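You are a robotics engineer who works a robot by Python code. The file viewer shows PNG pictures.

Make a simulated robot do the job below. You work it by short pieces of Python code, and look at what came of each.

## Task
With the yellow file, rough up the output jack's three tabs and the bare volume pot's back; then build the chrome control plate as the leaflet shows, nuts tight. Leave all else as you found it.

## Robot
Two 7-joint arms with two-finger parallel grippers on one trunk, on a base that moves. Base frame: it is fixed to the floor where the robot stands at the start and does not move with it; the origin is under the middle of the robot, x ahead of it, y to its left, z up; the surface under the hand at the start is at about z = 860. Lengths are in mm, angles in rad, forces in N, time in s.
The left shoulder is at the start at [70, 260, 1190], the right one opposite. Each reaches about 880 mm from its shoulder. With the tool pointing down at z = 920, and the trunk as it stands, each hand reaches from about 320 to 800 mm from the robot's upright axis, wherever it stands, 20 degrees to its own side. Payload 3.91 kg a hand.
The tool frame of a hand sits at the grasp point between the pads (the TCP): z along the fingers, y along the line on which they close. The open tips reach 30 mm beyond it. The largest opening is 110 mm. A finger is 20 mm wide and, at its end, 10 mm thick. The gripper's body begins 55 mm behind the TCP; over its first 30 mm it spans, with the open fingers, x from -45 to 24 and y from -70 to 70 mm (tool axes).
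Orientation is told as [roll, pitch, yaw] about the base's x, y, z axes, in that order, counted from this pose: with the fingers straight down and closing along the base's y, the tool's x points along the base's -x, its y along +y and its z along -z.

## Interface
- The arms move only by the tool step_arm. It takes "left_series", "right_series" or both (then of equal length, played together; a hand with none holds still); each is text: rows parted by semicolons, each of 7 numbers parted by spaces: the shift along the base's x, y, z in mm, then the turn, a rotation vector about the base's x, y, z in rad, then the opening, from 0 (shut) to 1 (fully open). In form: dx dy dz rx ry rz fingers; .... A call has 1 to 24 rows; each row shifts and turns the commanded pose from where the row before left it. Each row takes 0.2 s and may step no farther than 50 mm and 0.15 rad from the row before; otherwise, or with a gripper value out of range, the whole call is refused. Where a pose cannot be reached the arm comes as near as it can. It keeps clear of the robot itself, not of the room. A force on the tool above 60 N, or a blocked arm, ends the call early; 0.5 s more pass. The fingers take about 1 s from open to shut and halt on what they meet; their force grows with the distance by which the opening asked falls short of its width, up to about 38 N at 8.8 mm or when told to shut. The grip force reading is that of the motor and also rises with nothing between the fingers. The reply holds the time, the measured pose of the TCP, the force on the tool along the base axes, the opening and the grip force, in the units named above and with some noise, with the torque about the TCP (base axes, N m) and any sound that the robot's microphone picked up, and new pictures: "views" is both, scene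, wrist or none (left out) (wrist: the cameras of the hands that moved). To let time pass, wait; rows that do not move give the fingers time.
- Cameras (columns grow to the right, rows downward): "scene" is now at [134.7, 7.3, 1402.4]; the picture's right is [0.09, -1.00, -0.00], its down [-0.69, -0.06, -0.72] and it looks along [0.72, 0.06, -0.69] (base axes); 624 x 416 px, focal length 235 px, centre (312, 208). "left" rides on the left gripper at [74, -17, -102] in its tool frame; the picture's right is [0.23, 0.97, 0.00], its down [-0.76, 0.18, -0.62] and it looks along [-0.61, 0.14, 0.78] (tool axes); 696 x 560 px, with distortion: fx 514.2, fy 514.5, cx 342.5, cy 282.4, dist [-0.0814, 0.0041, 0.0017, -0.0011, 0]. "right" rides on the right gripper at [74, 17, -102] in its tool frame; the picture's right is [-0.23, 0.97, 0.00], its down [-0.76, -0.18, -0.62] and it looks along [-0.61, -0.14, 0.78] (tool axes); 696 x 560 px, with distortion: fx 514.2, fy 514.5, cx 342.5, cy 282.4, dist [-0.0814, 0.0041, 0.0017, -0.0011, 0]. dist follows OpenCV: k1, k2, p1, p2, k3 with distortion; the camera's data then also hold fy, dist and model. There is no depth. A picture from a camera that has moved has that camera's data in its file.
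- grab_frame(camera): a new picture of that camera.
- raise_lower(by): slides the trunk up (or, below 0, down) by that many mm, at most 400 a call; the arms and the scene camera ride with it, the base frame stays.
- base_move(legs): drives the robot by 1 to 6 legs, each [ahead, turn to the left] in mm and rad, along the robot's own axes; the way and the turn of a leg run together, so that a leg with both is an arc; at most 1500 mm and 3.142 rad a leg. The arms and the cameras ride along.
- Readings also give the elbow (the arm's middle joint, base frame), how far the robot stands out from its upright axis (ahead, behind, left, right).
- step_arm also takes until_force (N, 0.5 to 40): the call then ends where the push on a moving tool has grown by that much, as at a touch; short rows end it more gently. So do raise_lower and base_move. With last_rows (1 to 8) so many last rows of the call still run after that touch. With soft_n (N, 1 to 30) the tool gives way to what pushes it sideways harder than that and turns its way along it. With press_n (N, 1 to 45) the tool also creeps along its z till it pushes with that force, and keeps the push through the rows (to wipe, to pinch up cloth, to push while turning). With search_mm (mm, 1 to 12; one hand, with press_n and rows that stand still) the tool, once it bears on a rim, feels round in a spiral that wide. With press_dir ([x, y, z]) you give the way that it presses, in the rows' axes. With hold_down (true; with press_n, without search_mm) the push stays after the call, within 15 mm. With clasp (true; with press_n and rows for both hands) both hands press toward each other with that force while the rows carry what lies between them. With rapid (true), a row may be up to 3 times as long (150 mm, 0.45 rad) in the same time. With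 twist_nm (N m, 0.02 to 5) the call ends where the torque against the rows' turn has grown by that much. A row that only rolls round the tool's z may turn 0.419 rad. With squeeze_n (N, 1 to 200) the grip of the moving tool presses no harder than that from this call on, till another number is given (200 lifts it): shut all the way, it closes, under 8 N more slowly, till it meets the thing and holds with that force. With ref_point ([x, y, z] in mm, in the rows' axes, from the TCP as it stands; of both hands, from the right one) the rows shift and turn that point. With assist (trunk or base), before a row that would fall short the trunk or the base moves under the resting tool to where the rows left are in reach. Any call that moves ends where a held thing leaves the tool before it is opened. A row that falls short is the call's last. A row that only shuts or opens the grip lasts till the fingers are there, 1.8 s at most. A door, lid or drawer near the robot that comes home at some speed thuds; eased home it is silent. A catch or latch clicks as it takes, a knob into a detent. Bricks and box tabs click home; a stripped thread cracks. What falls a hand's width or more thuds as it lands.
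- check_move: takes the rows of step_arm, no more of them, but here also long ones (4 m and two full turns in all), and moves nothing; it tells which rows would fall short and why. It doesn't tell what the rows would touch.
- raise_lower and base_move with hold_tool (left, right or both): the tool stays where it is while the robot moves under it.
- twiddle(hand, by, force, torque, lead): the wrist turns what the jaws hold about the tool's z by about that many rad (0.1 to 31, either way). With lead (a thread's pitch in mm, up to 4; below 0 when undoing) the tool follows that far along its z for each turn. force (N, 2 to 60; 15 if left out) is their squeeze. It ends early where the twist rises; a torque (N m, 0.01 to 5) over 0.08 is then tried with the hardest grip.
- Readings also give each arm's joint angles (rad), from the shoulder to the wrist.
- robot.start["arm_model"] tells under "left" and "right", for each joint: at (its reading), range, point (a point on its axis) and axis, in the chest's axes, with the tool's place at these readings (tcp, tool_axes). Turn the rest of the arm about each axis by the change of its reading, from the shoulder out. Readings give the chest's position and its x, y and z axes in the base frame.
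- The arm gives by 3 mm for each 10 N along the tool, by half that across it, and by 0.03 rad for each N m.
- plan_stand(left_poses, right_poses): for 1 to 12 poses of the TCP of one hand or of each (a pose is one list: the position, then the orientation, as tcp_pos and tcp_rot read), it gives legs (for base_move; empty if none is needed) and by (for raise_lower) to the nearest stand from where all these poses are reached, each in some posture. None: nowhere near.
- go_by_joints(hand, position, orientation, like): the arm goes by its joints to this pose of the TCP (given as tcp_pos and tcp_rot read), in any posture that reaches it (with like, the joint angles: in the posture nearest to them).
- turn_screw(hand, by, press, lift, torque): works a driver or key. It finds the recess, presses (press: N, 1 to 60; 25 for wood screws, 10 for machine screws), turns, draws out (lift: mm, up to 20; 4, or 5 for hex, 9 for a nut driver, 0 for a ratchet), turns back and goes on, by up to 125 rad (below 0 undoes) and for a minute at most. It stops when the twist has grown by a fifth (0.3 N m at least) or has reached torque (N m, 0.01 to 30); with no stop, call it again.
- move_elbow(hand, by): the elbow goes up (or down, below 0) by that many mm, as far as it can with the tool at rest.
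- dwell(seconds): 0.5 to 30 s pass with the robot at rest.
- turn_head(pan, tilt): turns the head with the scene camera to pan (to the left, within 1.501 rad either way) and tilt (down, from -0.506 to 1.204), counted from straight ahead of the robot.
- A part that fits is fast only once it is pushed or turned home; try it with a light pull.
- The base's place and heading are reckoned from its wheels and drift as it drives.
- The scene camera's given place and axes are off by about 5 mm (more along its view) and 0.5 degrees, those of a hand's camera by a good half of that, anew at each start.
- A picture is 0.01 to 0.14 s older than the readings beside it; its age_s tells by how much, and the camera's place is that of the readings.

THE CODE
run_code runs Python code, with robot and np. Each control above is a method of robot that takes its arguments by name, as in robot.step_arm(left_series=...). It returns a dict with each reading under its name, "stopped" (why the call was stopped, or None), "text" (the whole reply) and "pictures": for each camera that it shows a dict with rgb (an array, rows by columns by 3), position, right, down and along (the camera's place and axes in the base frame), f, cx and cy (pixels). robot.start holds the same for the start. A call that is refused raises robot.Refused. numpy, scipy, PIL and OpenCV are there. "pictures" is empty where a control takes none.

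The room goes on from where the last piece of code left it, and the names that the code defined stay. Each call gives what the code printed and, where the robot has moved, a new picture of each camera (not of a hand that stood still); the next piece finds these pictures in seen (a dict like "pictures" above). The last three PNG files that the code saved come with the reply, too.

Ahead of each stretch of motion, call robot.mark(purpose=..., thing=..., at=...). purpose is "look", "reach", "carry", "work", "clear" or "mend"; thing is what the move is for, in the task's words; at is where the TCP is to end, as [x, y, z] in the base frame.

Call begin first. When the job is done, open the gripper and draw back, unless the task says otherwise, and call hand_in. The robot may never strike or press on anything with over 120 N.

Request:
begin()

```text
The code runs in /workdir/runs/start0.
clock: 0.0
left_tcp_pos: [586.9, 159.8, 1121.6]
left_tcp_rot: [-0.001, 0.0, 0.0]
left_force: [0.6, -0.3, 0.7]
left_ft_torque: [-0.03, 0.01, -0.01]
left_opening: 110.2
left_gripper_force: 0.1
left_joint angles: [2.133, 0.209, -1.979, 1.309, -1.459, 0.599, 2.588]
left_elbow: [393.0, 309.5, 1381.3]
right_tcp_pos: [497.8, -299.6, 1112.2]
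right_tcp_rot: [0.002, 0.0, 0.001]
right_force: [-0.9, 0.0, 0.5]
right_ft_torque: [-0.03, -0.04, -0.03]
right_opening: 110.0
right_gripper_force: 0.1
right_joint angles: [2.244, 0.665, -1.981, 1.85, -1.459, 0.504, 2.676]
right_elbow: [323.4, -471.4, 1376.4]
trunk travel left (down, up): [-700.0, 240.0]
robot x, y, heading: [0.5, 1.2, 0.004]
stands out: [640.0, 284.0, 391.0, 549.0]
chest position: [1.0, -0.3, 1190.4]
chest axes: [[1.0, 0.0, -0.0002], [0.0, 1.0, 0.0001], [0.0002, -0.0001, 1.0]]
head pan, tilt: [0.089, 0.768]
at 0 s; pictures: scene, right, left
```

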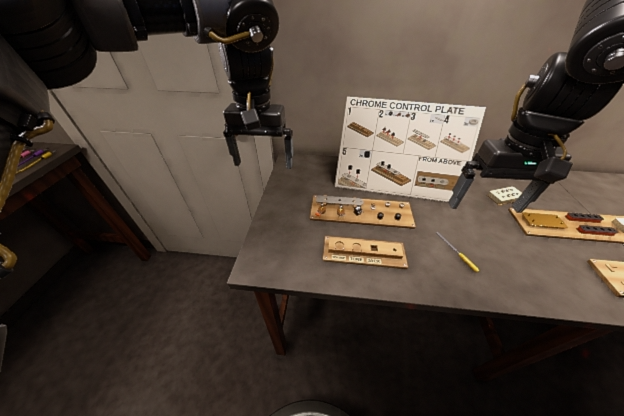

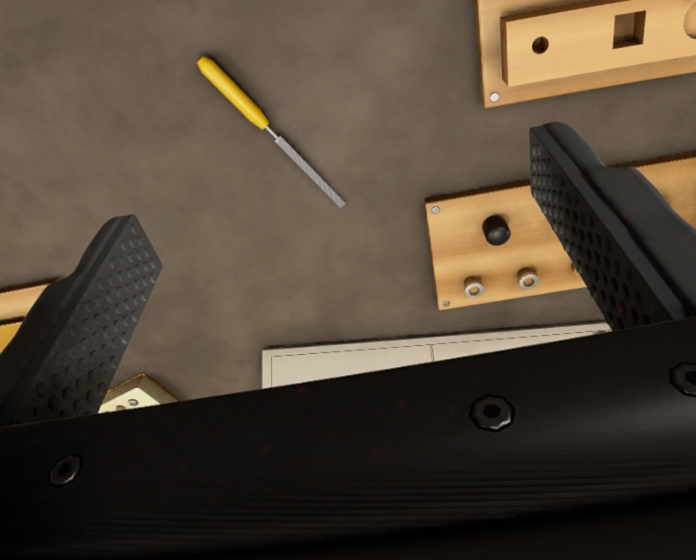

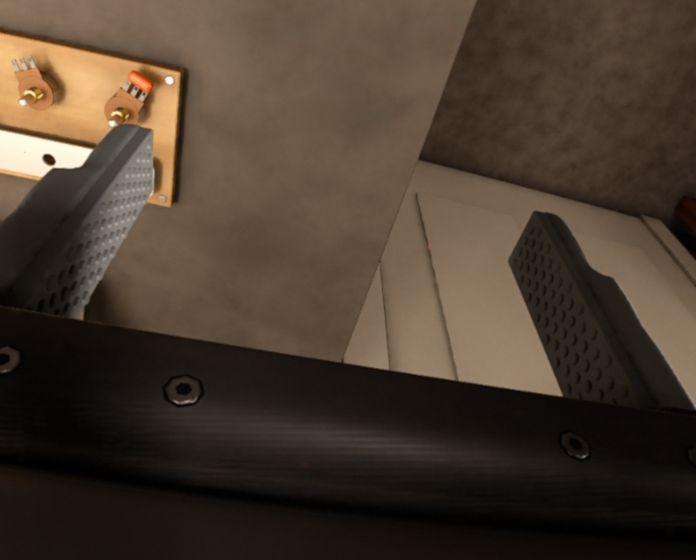

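```python
from PIL import Image
import cv2, json
print(robot.start.keys())
P=robot.start['pictures']
for k,v in P.items():
    print(k,{a:(b if a!='rgb' else b.shape) for a,b in v.items()})
def crop(img,box,s,name):
    im=Image.fromarray(img).crop(box)
    im=im.resize((int(im.width*s),int(im.height*s)),Image.LANCZOS); im.save(name)
crop(P['scene']['rgb'],(320,85,500,215),6,'a.png')
crop(P['scene']['rgb'],(300,180,500,290),6,'b.png')
print(robot.start['arm_model'])
```

```text
dict_keys(['stopped', 'text', 'clock', 'left_tcp_pos', 'left_tcp_rot', 'left_force', 'left_ft_torque', 'left_opening', 'left_gripper_force', 'left_joint angles', 'left_elbow', 'right_tcp_pos', 'right_tcp_rot', 'right_force', 'right_ft_torque', 'right_opening', 'right_gripper_force', 'right_joint angles', 'right_elbow', 'trunk travel left (down, up)', 'robot x, y, heading', 'stands out', 'chest position', 'chest axes', 'head pan, tilt', 'pictures', 'arm_model'])
scene {'position': array([ 134.7,    7.3, 1402.4]), 'right': array([ 8.820e-02, -9.961e-01, -1.000e-04]), 'down': array([-0.6915, -0.0612, -0.7198]), 'along': array([ 0.717 ,  0.0636, -0.6942]), 'f': 235.3, 'cx': 312.0, 'cy': 208.0, 'age_s': 0.016, 'rgb': (416, 624, 3)}
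right {'position': array([ 423.7, -283.3, 1213.3]), 'right': array([0.2277, 0.9738, 0.0019]), 'down': array([ 0.7614, -0.1792,  0.623 ]), 'along': array([ 0.607 , -0.1404, -0.7823]), 'f': 514.2, 'cx': 342.5, 'cy': 282.4, 'fy': 514.5, 'dist': array([-0.0814,  0.0041,  0.0017, -0.0011,  0.    ]), 'model': 'radial', 'age_s': 0.015, 'rgb': (560, 696, 3)}
left {'position': array([ 514. ,  142.3, 1225.1]), 'right': array([-2.275e-01,  9.737e-01, -5.000e-04]), 'down': array([0.7616, 0.1782, 0.6231]), 'along': array([ 0.6069,  0.1414, -0.7822]), 'f': 514.2, 'cx': 342.5, 'cy': 282.4, 'fy': 514.5, 'dist': array([-0.0814,  0.0041,  0.0017, -0.0011,  0.    ]), 'model': 'radial', 'age_s': 0.026, 'rgb': (560, 696, 3)}
{'left': {'at': [2.13209, 0.20979, -1.9792, 1.30882, -1.45997, 0.599, 2.58885], 'range': [[-1.15192, 2.96706], [-0.40143, 2.56563], [-2.56563, 2.56563], [0.03491, 2.51327], [-1.46608, 1.46608], [-2.00713, 2.00713], [-3.00197, 3.00197]], 'point': [[69.8, 187.9, 0.1], [69.8, 260.3, 0.1], [163.7, 283.9, 59.2], [394.6, 311.2, 189.9], [549.8, 136.0, 186.1], [587.0, 158.9, 122.1], [587.0, 158.9, 67.1]], 'axis': [[0.0, -1.0, 0.0001], [-0.5325, 0.0001, 0.8464], [-0.8279, -0.2082, -0.5208], [0.4187, 0.3884, -0.8209], [-0.7029, -0.4337, -0.5637], [-0.5251, 0.851, 0.0], [0.0002, 0.0001, 1.0]], 'slides': [False, False, False, False, False, False, False], 'tcp': [587.0, 158.9, -67.9], 'tool_axes': [[-1.0, 0.0, 0.0002], [0.0, 1.0, -0.0001], [-0.0002, -0.0001, -1.0]]}, 'right': {'at': [2.24362, 0.66532, -1.98095, 1.84987, -1.45997, 0.50388, 2.67542], 'range': [[-1.15192, 2.96706], [-0.40143, 2.56563], [-2.56563, 2.56563], [0.03491, 2.51327], [-1.46608, 1.46608], [-2.00713, 2.00713], [-3.00197, 3.00197]], 'point': [[69.8, -187.7, 0.1], [69.8, -260.0, 0.1], [139.6, -330.1, 55.8], [324.0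, -471.2, 187.0], [463.1, -283.1, 179.8], [496.6, -299.8, 111.9], [496.6, -299.8, 56.9]], 'axis': [[0.0, -1.0, 0.0001], [0.6234, -0.0001, -0.7819], [0.6152, -0.6173, 0.4905], [-0.3792, 0.3138, 0.8705], [0.7818, -0.3947, 0.4828], [0.4501, 0.893, 0.0012], [0.0005, 0.0011, -1.0]], 'slides': [False, False, False, False, False, False, False], 'tcp': [496.7, -299.6, -78.1], 'tool_axes': [[-1.0, 0.0007, -0.0005], [0.0007, 1.0, 0.0011], [0.0005, 0.0011, -1.0]]}}
at 0 s; pictures: a.png, b.png
```

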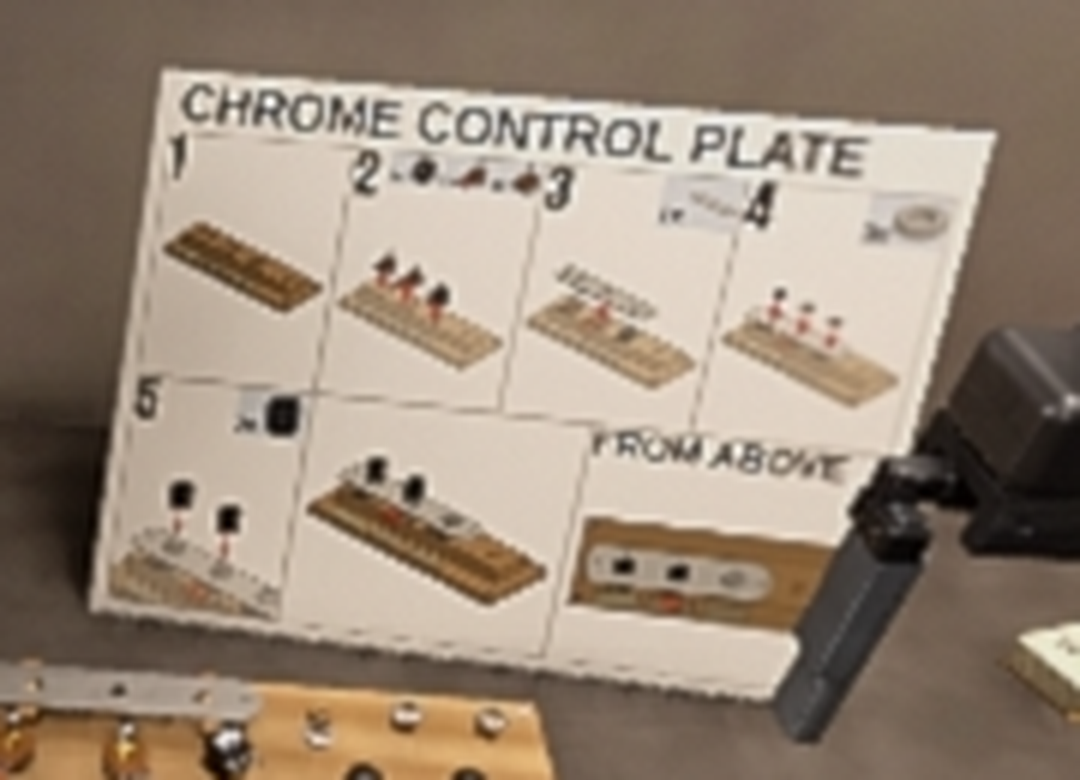

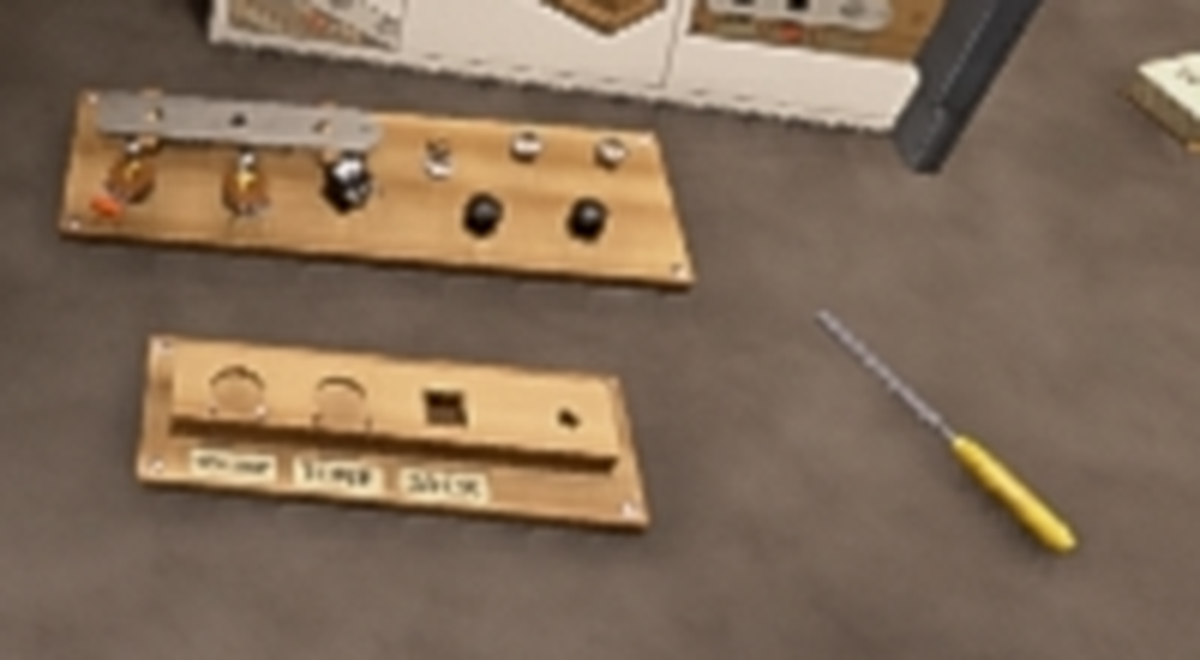

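```python
from scipy.spatial.transform import Rotation as Rot
np.set_printoptions(precision=2,suppress=True,linewidth=160)
def Kd(p):
    K=np.array([[p['f'],0,p['cx']],[0,p.get('fy',p['f']),p['cy']],[0,0,1.]])
    return K,np.array(p.get('dist',np.zeros(5)),float)
def Rc(p):
    M=np.array([p['right'],p['down'],p['along']],float).T
    u,s,vt=np.linalg.svd(M); return u@vt
def ray(p,u,v):
    K,d=Kd(p)
    x=cv2.undistortPoints(np.array([[[u,v]]],float),K,d)[0,0]
    r=Rc(p)@np.array([x[0],x[1],1.]); return r/np.linalg.norm(r)
def onz(p,u,v,z):
    r=ray(p,u,v); o=np.array(p['position'],float); return o+r*(z-o[2])/r[2]
def proj(p,X):
    K,d=Kd(p); X=np.atleast_2d(np.array(X,float))
    c=(X-np.array(p['position']))@Rc(p)
    return cv2.projectPoints(c,np.zeros(3),np.zeros(3),K,d)[0][:,0]
def tri(obs):
    A=np.zeros((3,3));b=np.zeros(3)
    for p,u,v in obs:
        r=ray(p,u,v);M=np.eye(3)-np.outer(r,r);A+=M;b+=M@np.array(p['position'])
    X=np.linalg.solve(A,b)
    return X,[np.round(proj(p,X)[0]-[u,v],1) for p,u,v in obs]
def avg(cam,n=6):
    fs=[robot.grab_frame(camera=cam)['pictures'][cam] for i in range(n)]
    p=dict(fs[-1]); p['rgb']=np.mean([f['rgb'].astype(float) for f in fs],0).round().astype(np.uint8)
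    for k in ('position','right','down','along'): p[k]=np.mean([f[k] for f in fs],0)
    return p
S0=avg('scene',6);R0=avg('right',4);L0=avg('left',4)
for n,(u,v) in dict(jigFL=(323,260),jigFR=(408,267.5),jigBL=(325,236),jigBR=(403,243),pbFL=(310,219),pbFR=(415.5,227),pbBL=(313,195),pbBR=(409,202),ftip=(437,232),fend=(478.5,271),leafBL=(335,186),leafBR=(450,201),tabFL=(228,284),tabFR=(624,326),tabBL=(283,152)).items():
    print(n,onz(S0,u,v,865))
print(tri([(S0,437,232),(R0,343,205)]))
print(tri([(S0,478.5,271),(R0,201,59)]))
print(tri([(S0,398,216),(R0,497,229)]))
crop(S0['rgb'],(470,170,624,310),6,'a.png')
crop(R0['rgb'],(400,0,696,340),3,'b.png')
crop(L0['rgb'],(0,20,220,220),4,'c.png')
```

```text
jigFL [492.62   9.5  865.  ]
jigFR [ 489.26 -212.44  865.  ]
jigBL [575.43   8.17 865.  ]
jigBR [ 569.46 -214.53  865.  ]
pbFL [639.66  58.38 865.  ]
pbFR [ 634.67 -263.78  865.  ]
pbBL [755.15  58.81 865.  ]
pbBR [ 747.72 -267.41  865.  ]
ftip [ 620.06 -323.    865.  ]
fend [ 494.76 -391.16  865.  ]
leafBL [812.14 -16.76 865.  ]
leafBR [ 765.12 -407.07  865.  ]
tabFL [402.71 238.94 865.  ]
tabFR [ 382.8  -648.56  865.  ]
tabBL [1029.57  213.79  865.  ]
(array([ 625.22, -328.18,  857.38]), [array([0.3, 0.4]), array([1.4, 1.4])])
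(array([ 491.55, -390.7 ,  867.94]), [array([0.9, 0.5]), array([3.1, 1.4])])
(array([ 661.69, -213.62,  878.11]), [array([0.2, 0.6]), array([1.2, 2. ])])
at 0 s; pictures: a.png, b.png, c.png
```

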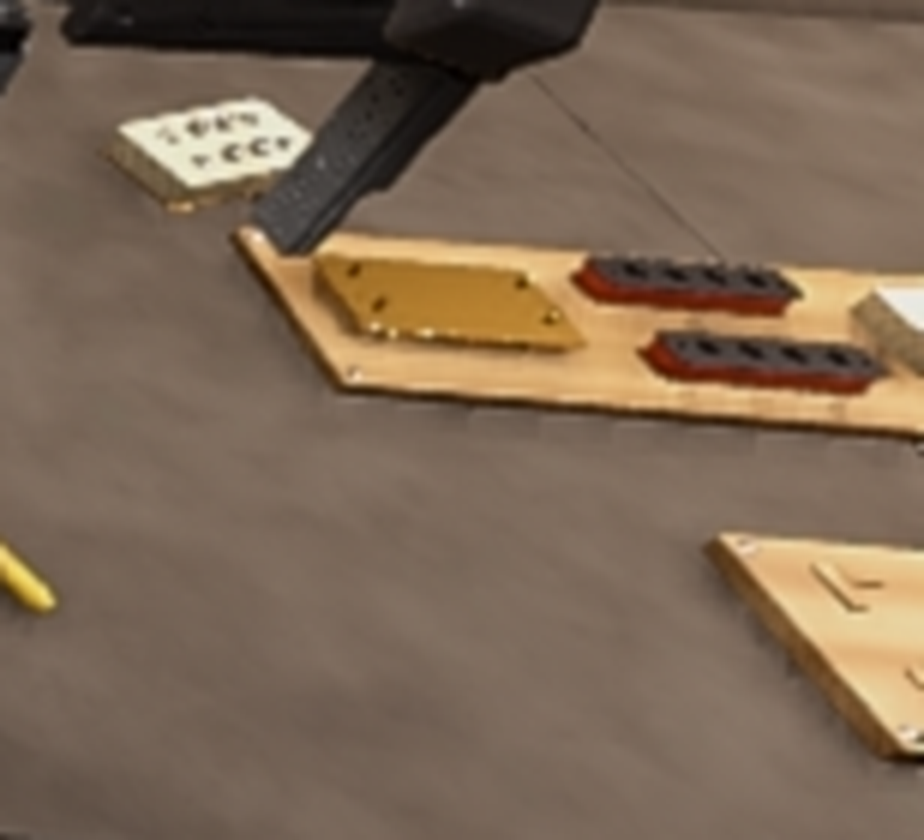

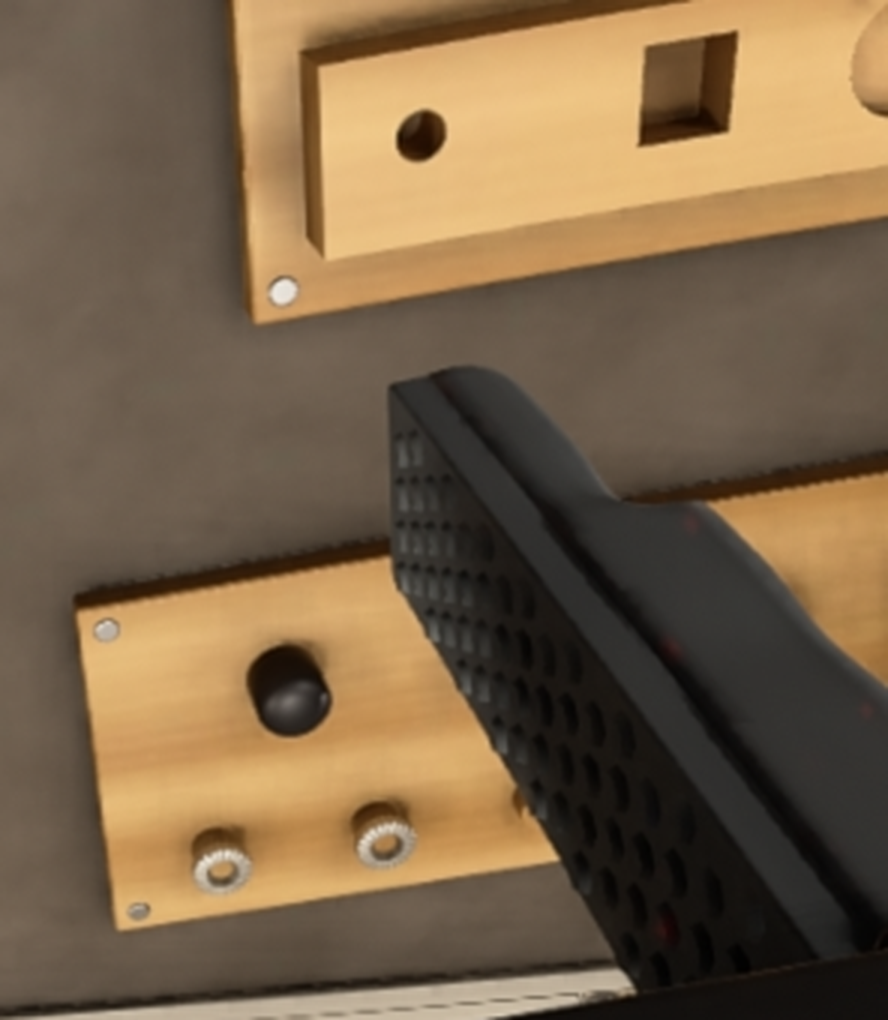

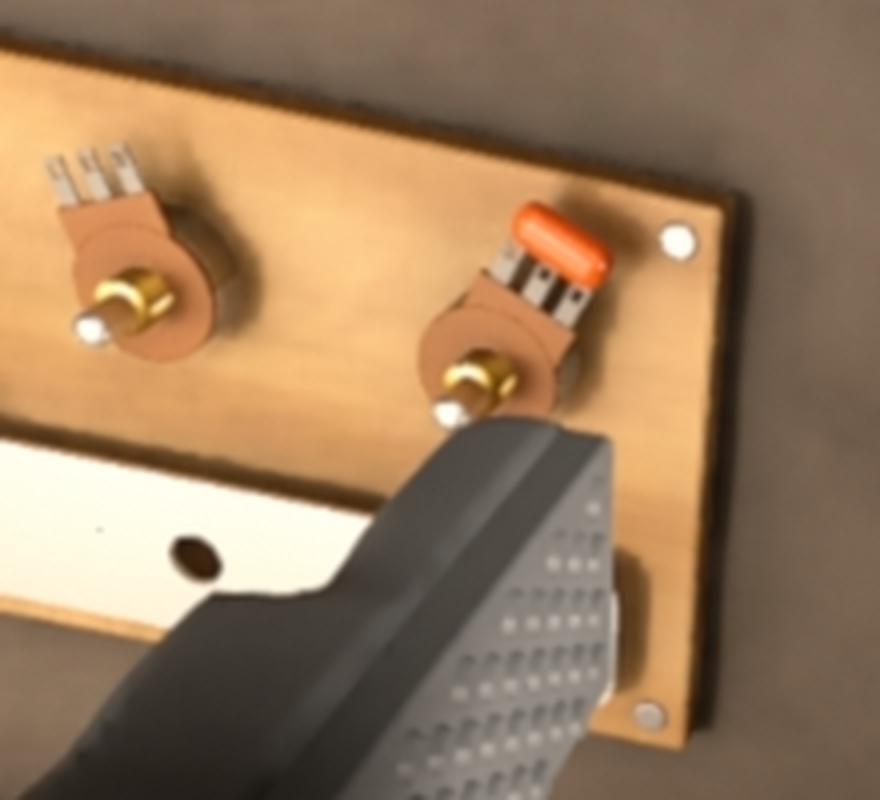

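```python
from scipy.optimize import least_squares
BL=onz(S0,335,186.5,862);BR=onz(S0,450,201.5,862)
e=(BR-BL)/np.linalg.norm(BR-BL); n=np.array([-e[1],e[0],0])
def res(x):
    up=n*x[0]+np.array([0,0,x[1]])
    return np.r_[proj(S0,BL+up)[0]-[347.5,96.5],proj(S0,BR+up)[0]-[486,107]]
r=least_squares(res,[50,250]);print(BL,BR,r.x,r.fun)
leaf=[BL,BR,BR+n*r.x[0]+[0,0,r.x[1]],BL+n*r.x[0]+[0,0,r.x[1]]]
R_DOWN=np.diag([-1.,1,-1])
def Rtool(rpy): return Rot.from_euler('xyz',rpy).as_matrix()@R_DOWN
def rpy_of(R): return Rot.from_matrix(R@R_DOWN.T).as_euler('xyz')
CAM={'left':(np.array([74,-17,-102.]),),'right':(np.array([74,17,-102.]),)}
st=robot.start
for h,p in (('left',L0),('right',R0)):
    R=Rtool(st[h+'_tcp_rot']); t=np.array(st[h+'_tcp_pos'])
    CAM[h]=(R.T@(p['position']-t),R.T@Rc(p)); print(h,CAM[h])
def vcam(h,t,R):
    p=dict(L0 if h=='left' else R0); M=R@CAM[h][1]
    p['position']=np.array(t)+R@CAM[h][0];p['right'],p['down'],p['along']=M.T
    return p
for t,rpy in (([560,-230,1100],[0,-0.65,0.1]),([540,-240,1090],[0,-0.7,0.1]),([560,-260,1090],[0,-0.75,0.2])):
    print(t,rpy,proj(vcam('right',t,Rtool(rpy)),leaf).round(0).tolist())
g=robot.grab_frame(camera='left'); print({k:v for k,v in g.items() if k!='pictures'})
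```

```text
[813.   -16.95 862.  ] [ 766.03 -408.55  862.  ] [ 81.37 286.98] [-2.46 -0.06 -0.33 -0.33]
left (array([  72.9 ,  -17.6 , -103.48]), array([[ 0.23, -0.76, -0.61],
       [ 0.97,  0.18,  0.14],
       [-0.  , -0.62,  0.78]]))
right (array([  74.08,   16.58, -101.07]), array([[-0.23, -0.76, -0.61],
       [ 0.97, -0.18, -0.14],
       [ 0.  , -0.62,  0.78]]))
[560, -230, 1100] [0, -0.65, 0.1] [[576.0, 45.0], [101.0, 89.0], [148.0, 463.0], [619.0, 392.0]]
[540, -240, 1090] [0, -0.7, 0.1] [[581.0, 46.0], [117.0, 93.0], [171.0, 453.0], [617.0, 382.0]]
[560, -260, 1090] [0, -0.75, 0.2] [[572.0, 27.0], [83.0, 48.0], [143.0, 444.0], [595.0, 364.0]]
{'stopped': None, 'text': 'taken', 'taken': ''}
at 0 s; pictures: none, as the robot has not moved
```

```python
for h in CAM: 
    CAM[h]=(np.array([74,-17 if h=='left' else 17,-102.]),CAM[h][1])
cmd={h:[np.array(st[h+'_tcp_pos'],float),Rtool([0,0,0]),1.0] for h in ('left','right')}
last=dict(st)
def fmt(rows): return '; '.join(' '.join('%.4f'%x for x in r) for r in rows)
def path_rows(h,wps,step=40,rstep=0.13,n=None,start=None):
    # wps: list of (pos,R,open[,nrows]); linear segments
    p,R,o=start if start is not None else cmd[h]
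    rows=[]
    for w in wps:
        p1=p if w[0] is None else np.array(w[0],float); R1=R if w[1] is None else w[1]; o1=o if w[2] is None else w[2]
        rv=Rot.from_matrix(R1@R.T).as_rotvec(); d=p1-p
        k=int(max(1,np.ceil(np.linalg.norm(d)/step-1e-6),np.ceil(np.linalg.norm(rv)/rstep-1e-6)))
        if len(w)>3: k=max(k,w[3])
        for i in range(k): rows.append(np.r_[d/k,rv/k,o+(o1-o)*(i+1)/k])
        p,R,o=p1,R1,o1
    return rows,[p,R,o]
def show(r,hands=('left','right')):
    print('t',r.get('clock'),'stopped:',r['stopped'])
    for h in hands:
        if h+'_tcp_pos' in r:
            print(' ',h,'pos',r[h+'_tcp_pos'],'rot',r[h+'_tcp_rot'],'F',r[h+'_force'],'T',r[h+'_ft_torque'],'open',r[h+'_opening'],'gf',r[h+'_gripper_force'],'q',r[h+'_joint angles'])
    for k in r:
        if k not in st and k not in ('pictures',): print('  *',k,r[k])
def move(left=None,right=None,check=False,views='none',quiet=False,step=40,rstep=0.13,**kw):
    global last
    rows={};ends={}
    for h,w in (('left',left),('right',right)):
        if w is not None: rows[h],ends[h]=path_rows(h,w,step,rstep)
    n=max(len(v) for v in rows.values())
    for h in rows:
        while len(rows[h])<n: rows[h].append(np.r_[np.zeros(6),ends[h][2]])
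    if check:
        r=robot.check_move(**{h+'_series':fmt(v) for h,v in rows.items()}); print(r['text']); return r
    for i in range(0,n,24):
        r=robot.step_arm(views=views,**{h+'_series':fmt(v[i:i+24]) for h,v in rows.items()},**kw)
        last.update(r)
        if r['stopped']: break
    for h in rows:
        if r['stopped']: cmd[h]=[np.array(r[h+'_tcp_pos'],float),Rtool(r[h+'_tcp_rot']),ends[h][2]]
        else: cmd[h]=ends[h]
    if not quiet: show(r,list(rows))
    return r
for t,rpy in (([500,-250,1100],[0,-0.8,0.1]),([500,-260,1080],[0,-0.85,0.15]),([480,-280,1080],[0,-0.85,0.2])):
    print(t,rpy,proj(vcam('right',t,Rtool(rpy)),leaf).round(0).tolist())
pts=[[660,10,880],[660,-120,880],[735,40,880],[735,-110,880],[540,-20,880],[540,-190,880]]
for t,rpy in (([560,-60,1020],[0,0,0]),([560,-40,1020],[0,0,-0.2]),([580,-50,1000],[0,0,-0.22])):
    print(t,rpy,proj(vcam('left',t,Rtool(rpy)),pts).round(0).tolist())
move(right=[([500,-260,1080],Rtool([0,-0.85,0.15]),1)],left=[([560,-50,1020],Rtool([0,0,-0.22]),1)],check=True)
```

```text
[500, -250, 1100] [0, -0.8, 0.1] [[570.0, 16.0], [132.0, 66.0], [196.0, 398.0], [595.0, 328.0]]
[500, -260, 1080] [0, -0.85, 0.15] [[563.0, 21.0], [118.0, 65.0], [188.0, 404.0], [580.0, 329.0]]
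[480, -280, 1080] [0, -0.85, 0.2] [[553.0, 38.0], [131.0, 71.0], [194.0, 401.0], [566.0, 328.0]]
[560, -60, 1020] [0, 0, 0] [[418.0, 278.0], [198.0, 237.0], [424.0, 368.0], [207.0, 333.0], [437.0, 64.0], [55.0, -22.0]]
[560, -40, 1020] [0, 0, -0.2] [[422.0, 262.0], [199.0, 256.0], [452.0, 352.0], [230.0, 348.0], [388.0, 43.0], [14.0, 40.0]]
[580, -50, 1000] [0, 0, -0.22] [[454.0, 252.0], [208.0, 250.0], [484.0, 351.0], [243.0, 350.0], [419.0, 3.0], [-3.0, 9.0]]
every row is in reach
at 0 s; pictures: scene
```

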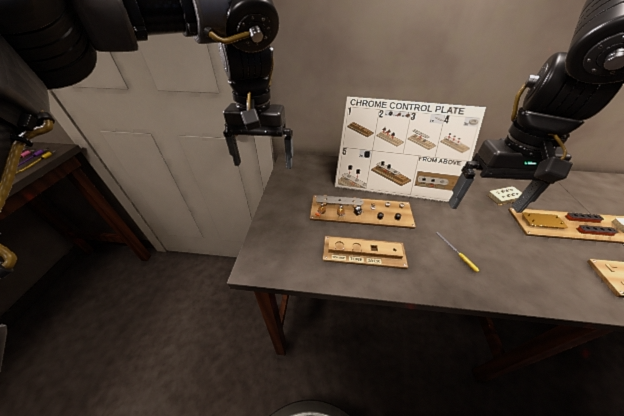

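```python
robot.mark(purpose='look',thing='leaflet and the parts',at=[490,-275,1080])
r=move(right=[([490,-275,1080],Rtool([0,-0.85,0.18]),1,8)],left=[([560,-40,1020],Rtool([0,0,-0.22]),1,8)])
R1=avg('right',6);L1=avg('left',6)
def rect(p,corners,W,H,name):
    # rectify a planar quad (BL,BR,TR,TL) 
    a,b,c,d=[np.array(x,float) for x in corners]
    uu,vv=np.meshgrid(np.linspace(0,1,W),np.linspace(0,1,H))
    X=d+uu[...,None]*(c-d)+vv[...,None]*(a-d)
    q=proj(p,X.reshape(-1,3)).reshape(H,W,2).astype(np.float32)
    im=cv2.remap(p['rgb'],q[...,0],q[...,1],cv2.INTER_CUBIC)
    Image.fromarray(im).save(name); return im
im=rect(R1,leaf,1400,1060,'a.png')
Image.fromarray(L1['rgb']).rotate(180).resize((1392,1120),Image.LANCZOS).save('b.png')
```

```text
t 3.2 stopped: None
  left pos [559.3, -39.1, 1020.2] rot [0.0, 0.003, -0.218] F [-0.8, 0.8, -0.2] T [-0.01, 0.02, -0.01] open 110.2 gf 0.1 q [1.997, -0.209, -2.049, 1.18, -1.194, 0.599, 2.756]
  right pos [490.8, -275.1, 1080.2] rot [0.005, -0.849, 0.174] F [-0.3, -0.8, -0.1] T [-0.01, 0.01, -0.02] open 110.0 gf 0.1 q [2.508, 0.716, -2.541, 2.51, -0.7, -0.618, 2.873]
  * left joints allow a turn about the tool's z of [2.443, -0.349]
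  * right joints allow a turn about the tool's z of [0.0, -5.76]
at 3 s; pictures: scene, right, left, a.png, b.png
```

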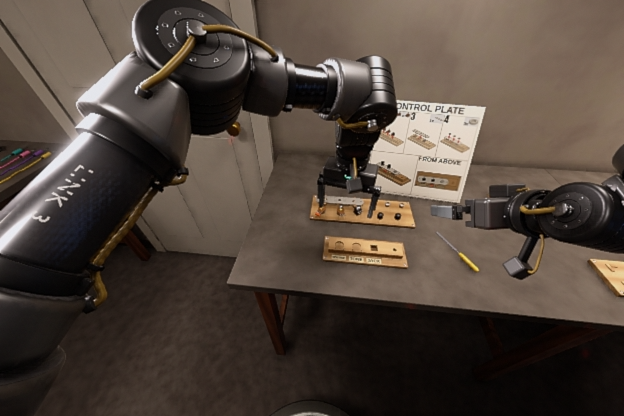

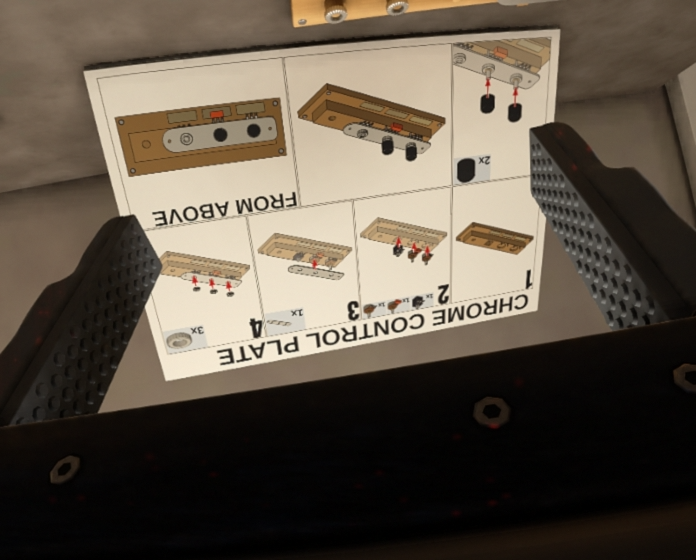

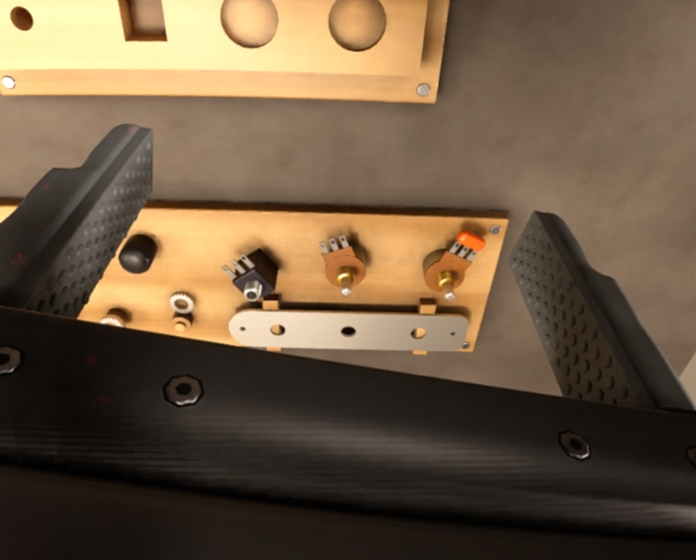

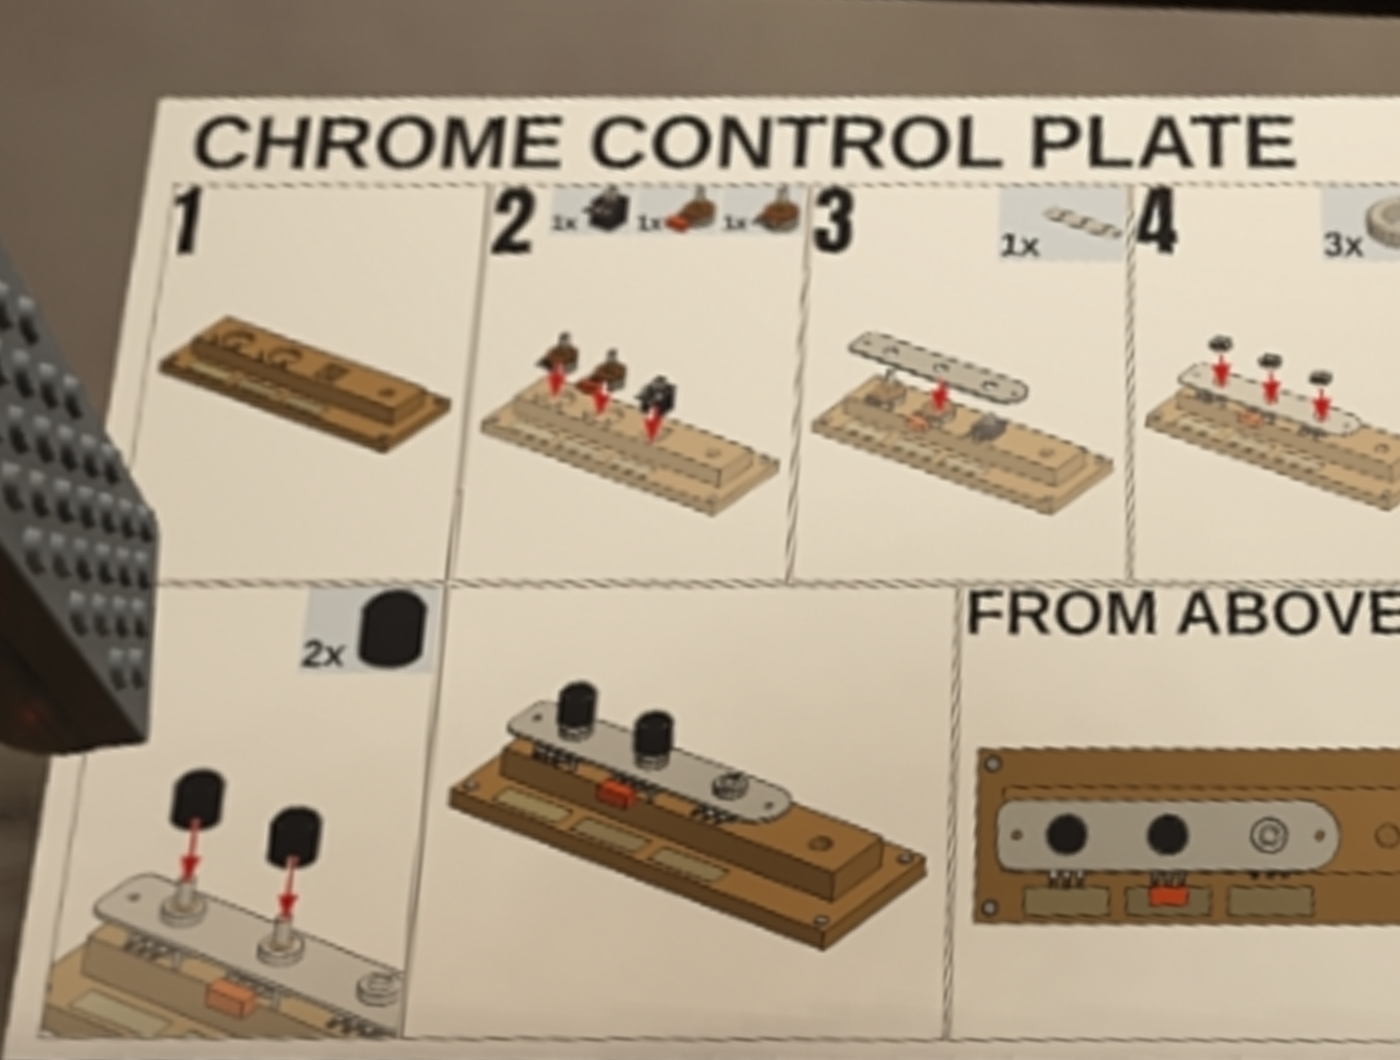

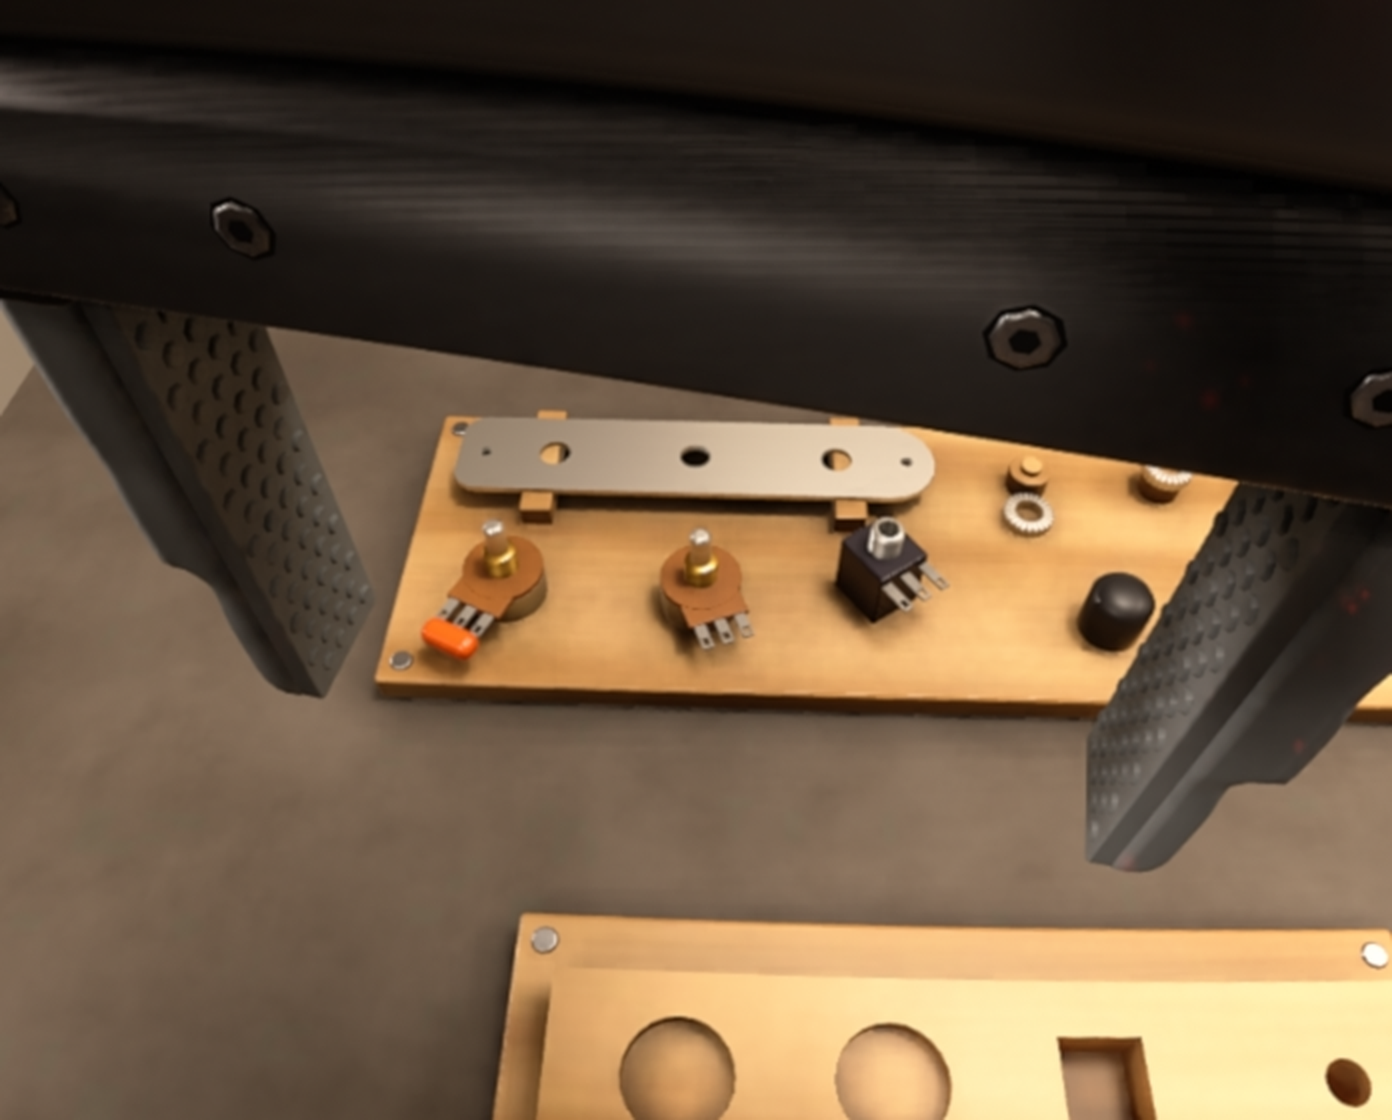

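```python
def crop180(img,box,s,name):
    im=Image.fromarray(img).crop(box)
    im=im.resize((int(im.width*s),int(im.height*s)),Image.BICUBIC).rotate(180); im.save(name)
crop180(R1['rgb'],(90,30,460,240),4,'a.png')
crop180(R1['rgb'],(330,20,570,330),4,'b.png')
def zoom(p,box,s,name,grid=10,marks=None):
    img=p['rgb'] if isinstance(p,dict) else p
    x0,y0,x1,y1=[int(v) for v in box]
    M=np.array([[s,0,(-x0+0.5)*s-0.5],[0,s,(-y0+0.5)*s-0.5]],float)
    im=cv2.warpAffine(img,M,(int((x1-x0)*s),int((y1-y0)*s)),flags=cv2.INTER_CUBIC)
    f=lambda u,v:(int(round((u-x0+0.5)*s-0.5)),int(round((v-y0+0.5)*s-0.5)))
    if grid:
        for u in range(-(-x0//grid)*grid,x1,grid):
            a=f(u,y0)[0]; cv2.line(im,(a,0),(a,8),(0,255,255),1)
            if u%(2*grid)==0 or s*grid>=50: cv2.putText(im,str(u),(a-12,22),0,0.42,(0,255,255),1,cv2.LINE_AA)
        for v in range(-(-y0//grid)*grid,y1,grid):
            a=f(x0,v)[1]; cv2.line(im,(0,a),(8,a),(0,255,255),1)
            if v%(2*grid)==0 or s*grid>=50: cv2.putText(im,str(v),(10,a+4),0,0.42,(0,255,255),1,cv2.LINE_AA)
    if marks is not None:
        for m in marks:
            m=np.atleast_2d(m)
            if len(m)==1: cv2.drawMarker(im,f(*m[0]),(0,255,0),cv2.MARKER_CROSS,9,1)
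            else: cv2.polylines(im,[np.array([f(*q) for q in m],np.int32)],False,(0,255,0),1,cv2.LINE_AA)
    if name: Image.fromarray(im).save(name)
    return im
zoom(L1,(160,220,400,360),6,'c.png')
```

```text
at 3 s; pictures: a.png, b.png, c.png
```

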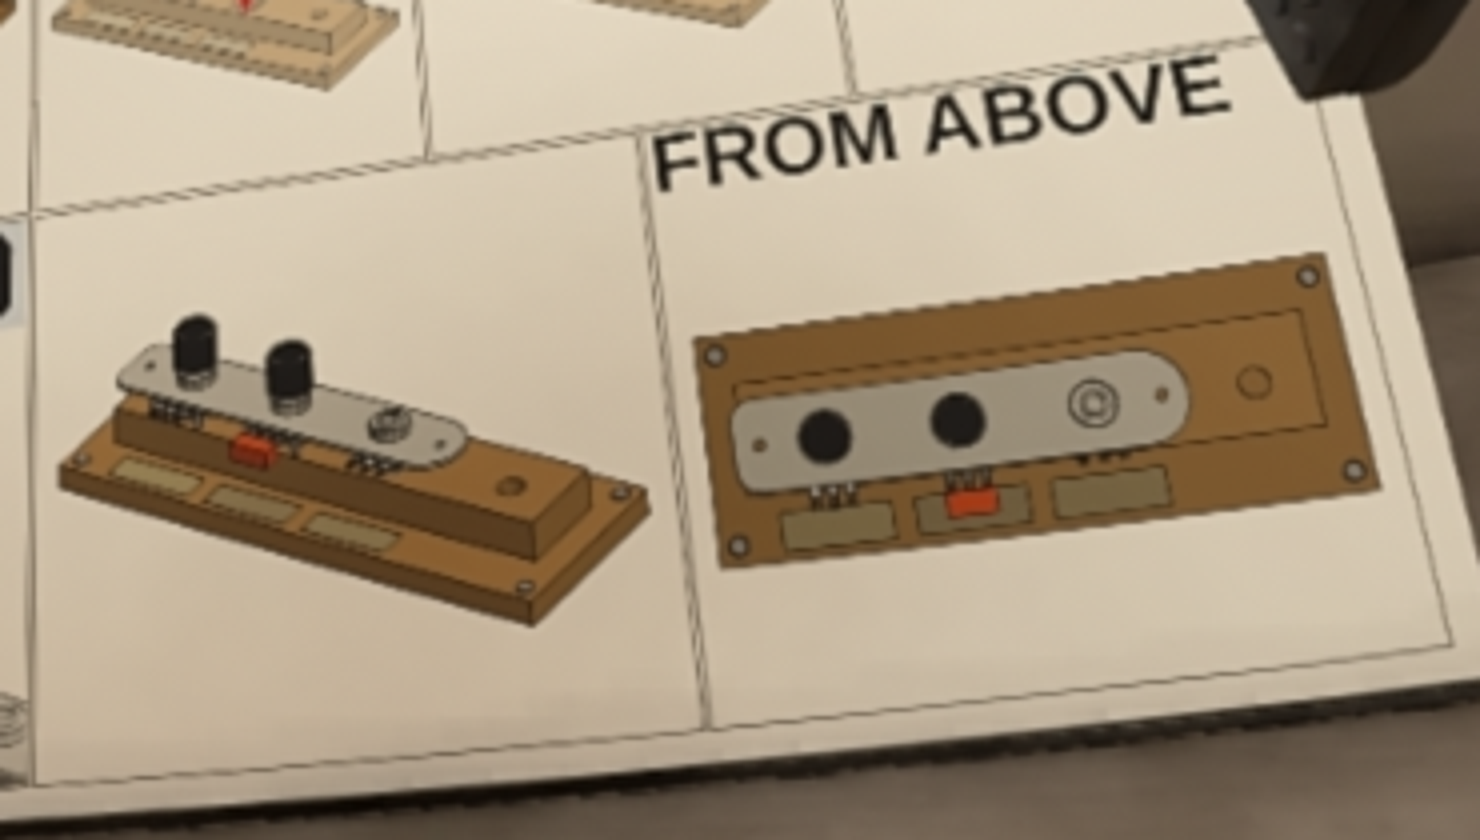

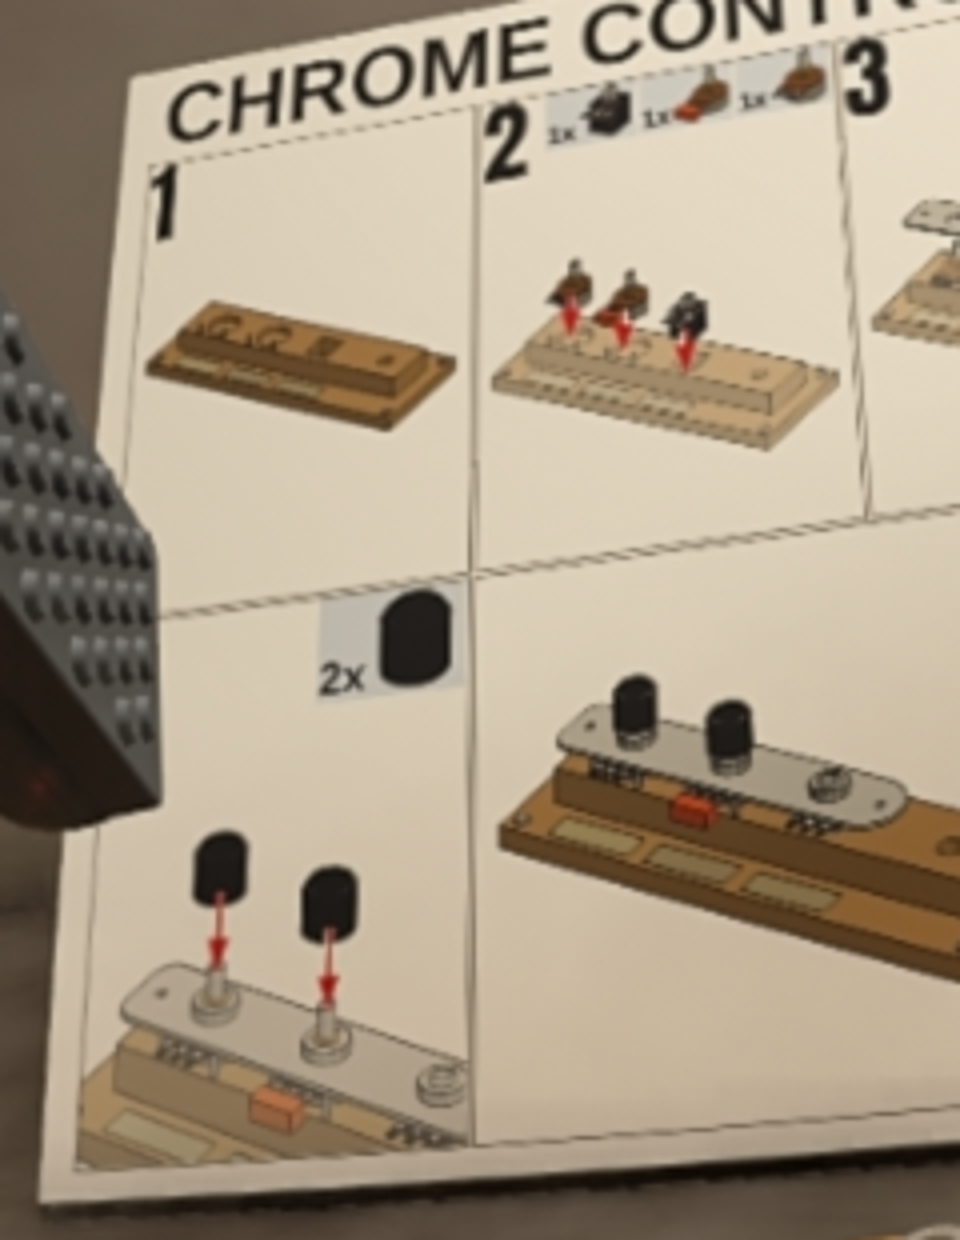

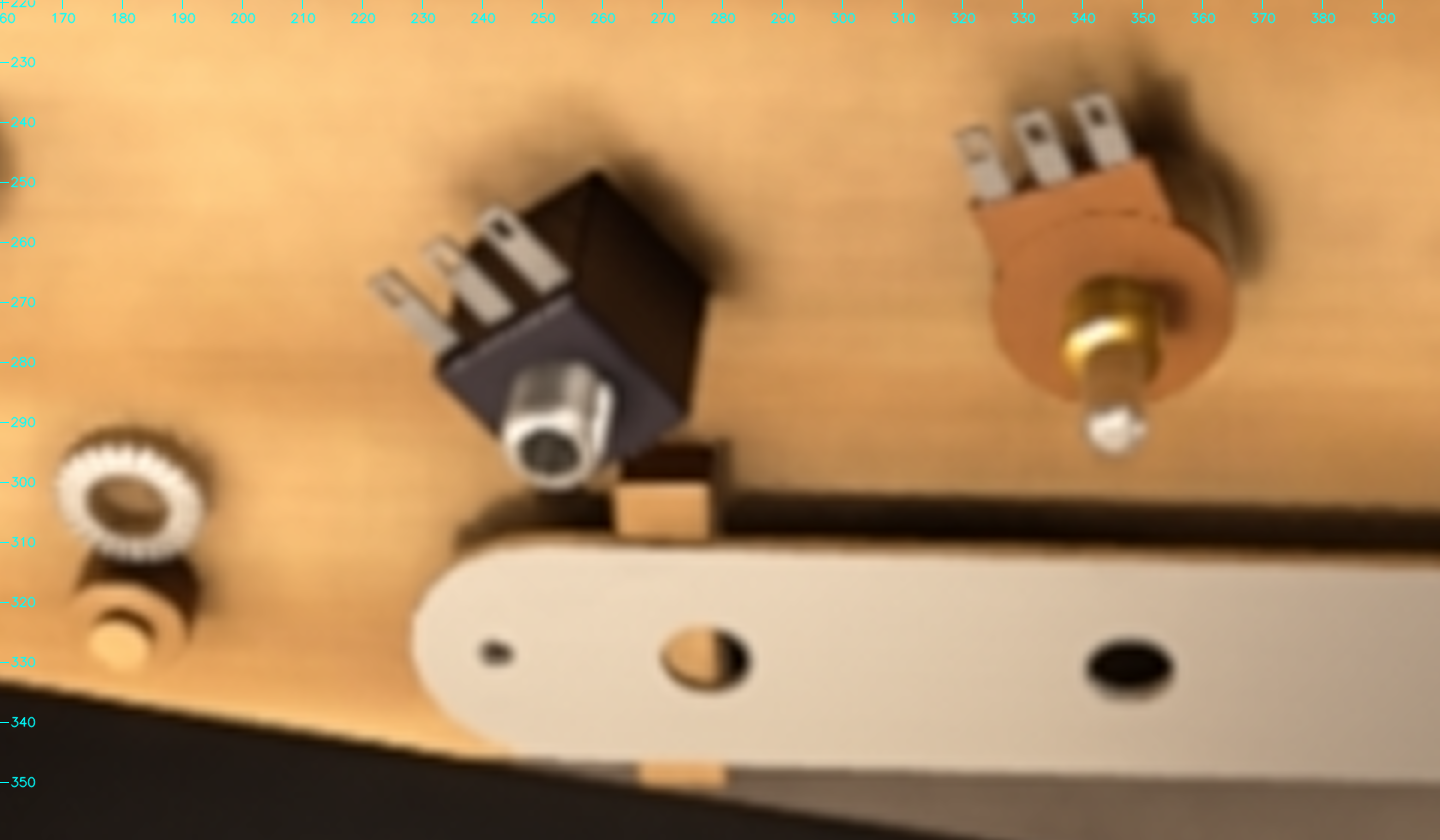

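```python
zoom(L1,(390,200,530,360),7,'a.png')
zoom(L0,(0,45,190,215),6,'b.png')
zoom(L1,(0,0,460,110),3.3,'c.png',grid=20)
```

```text
at 3 s; pictures: a.png, b.png, c.png
```

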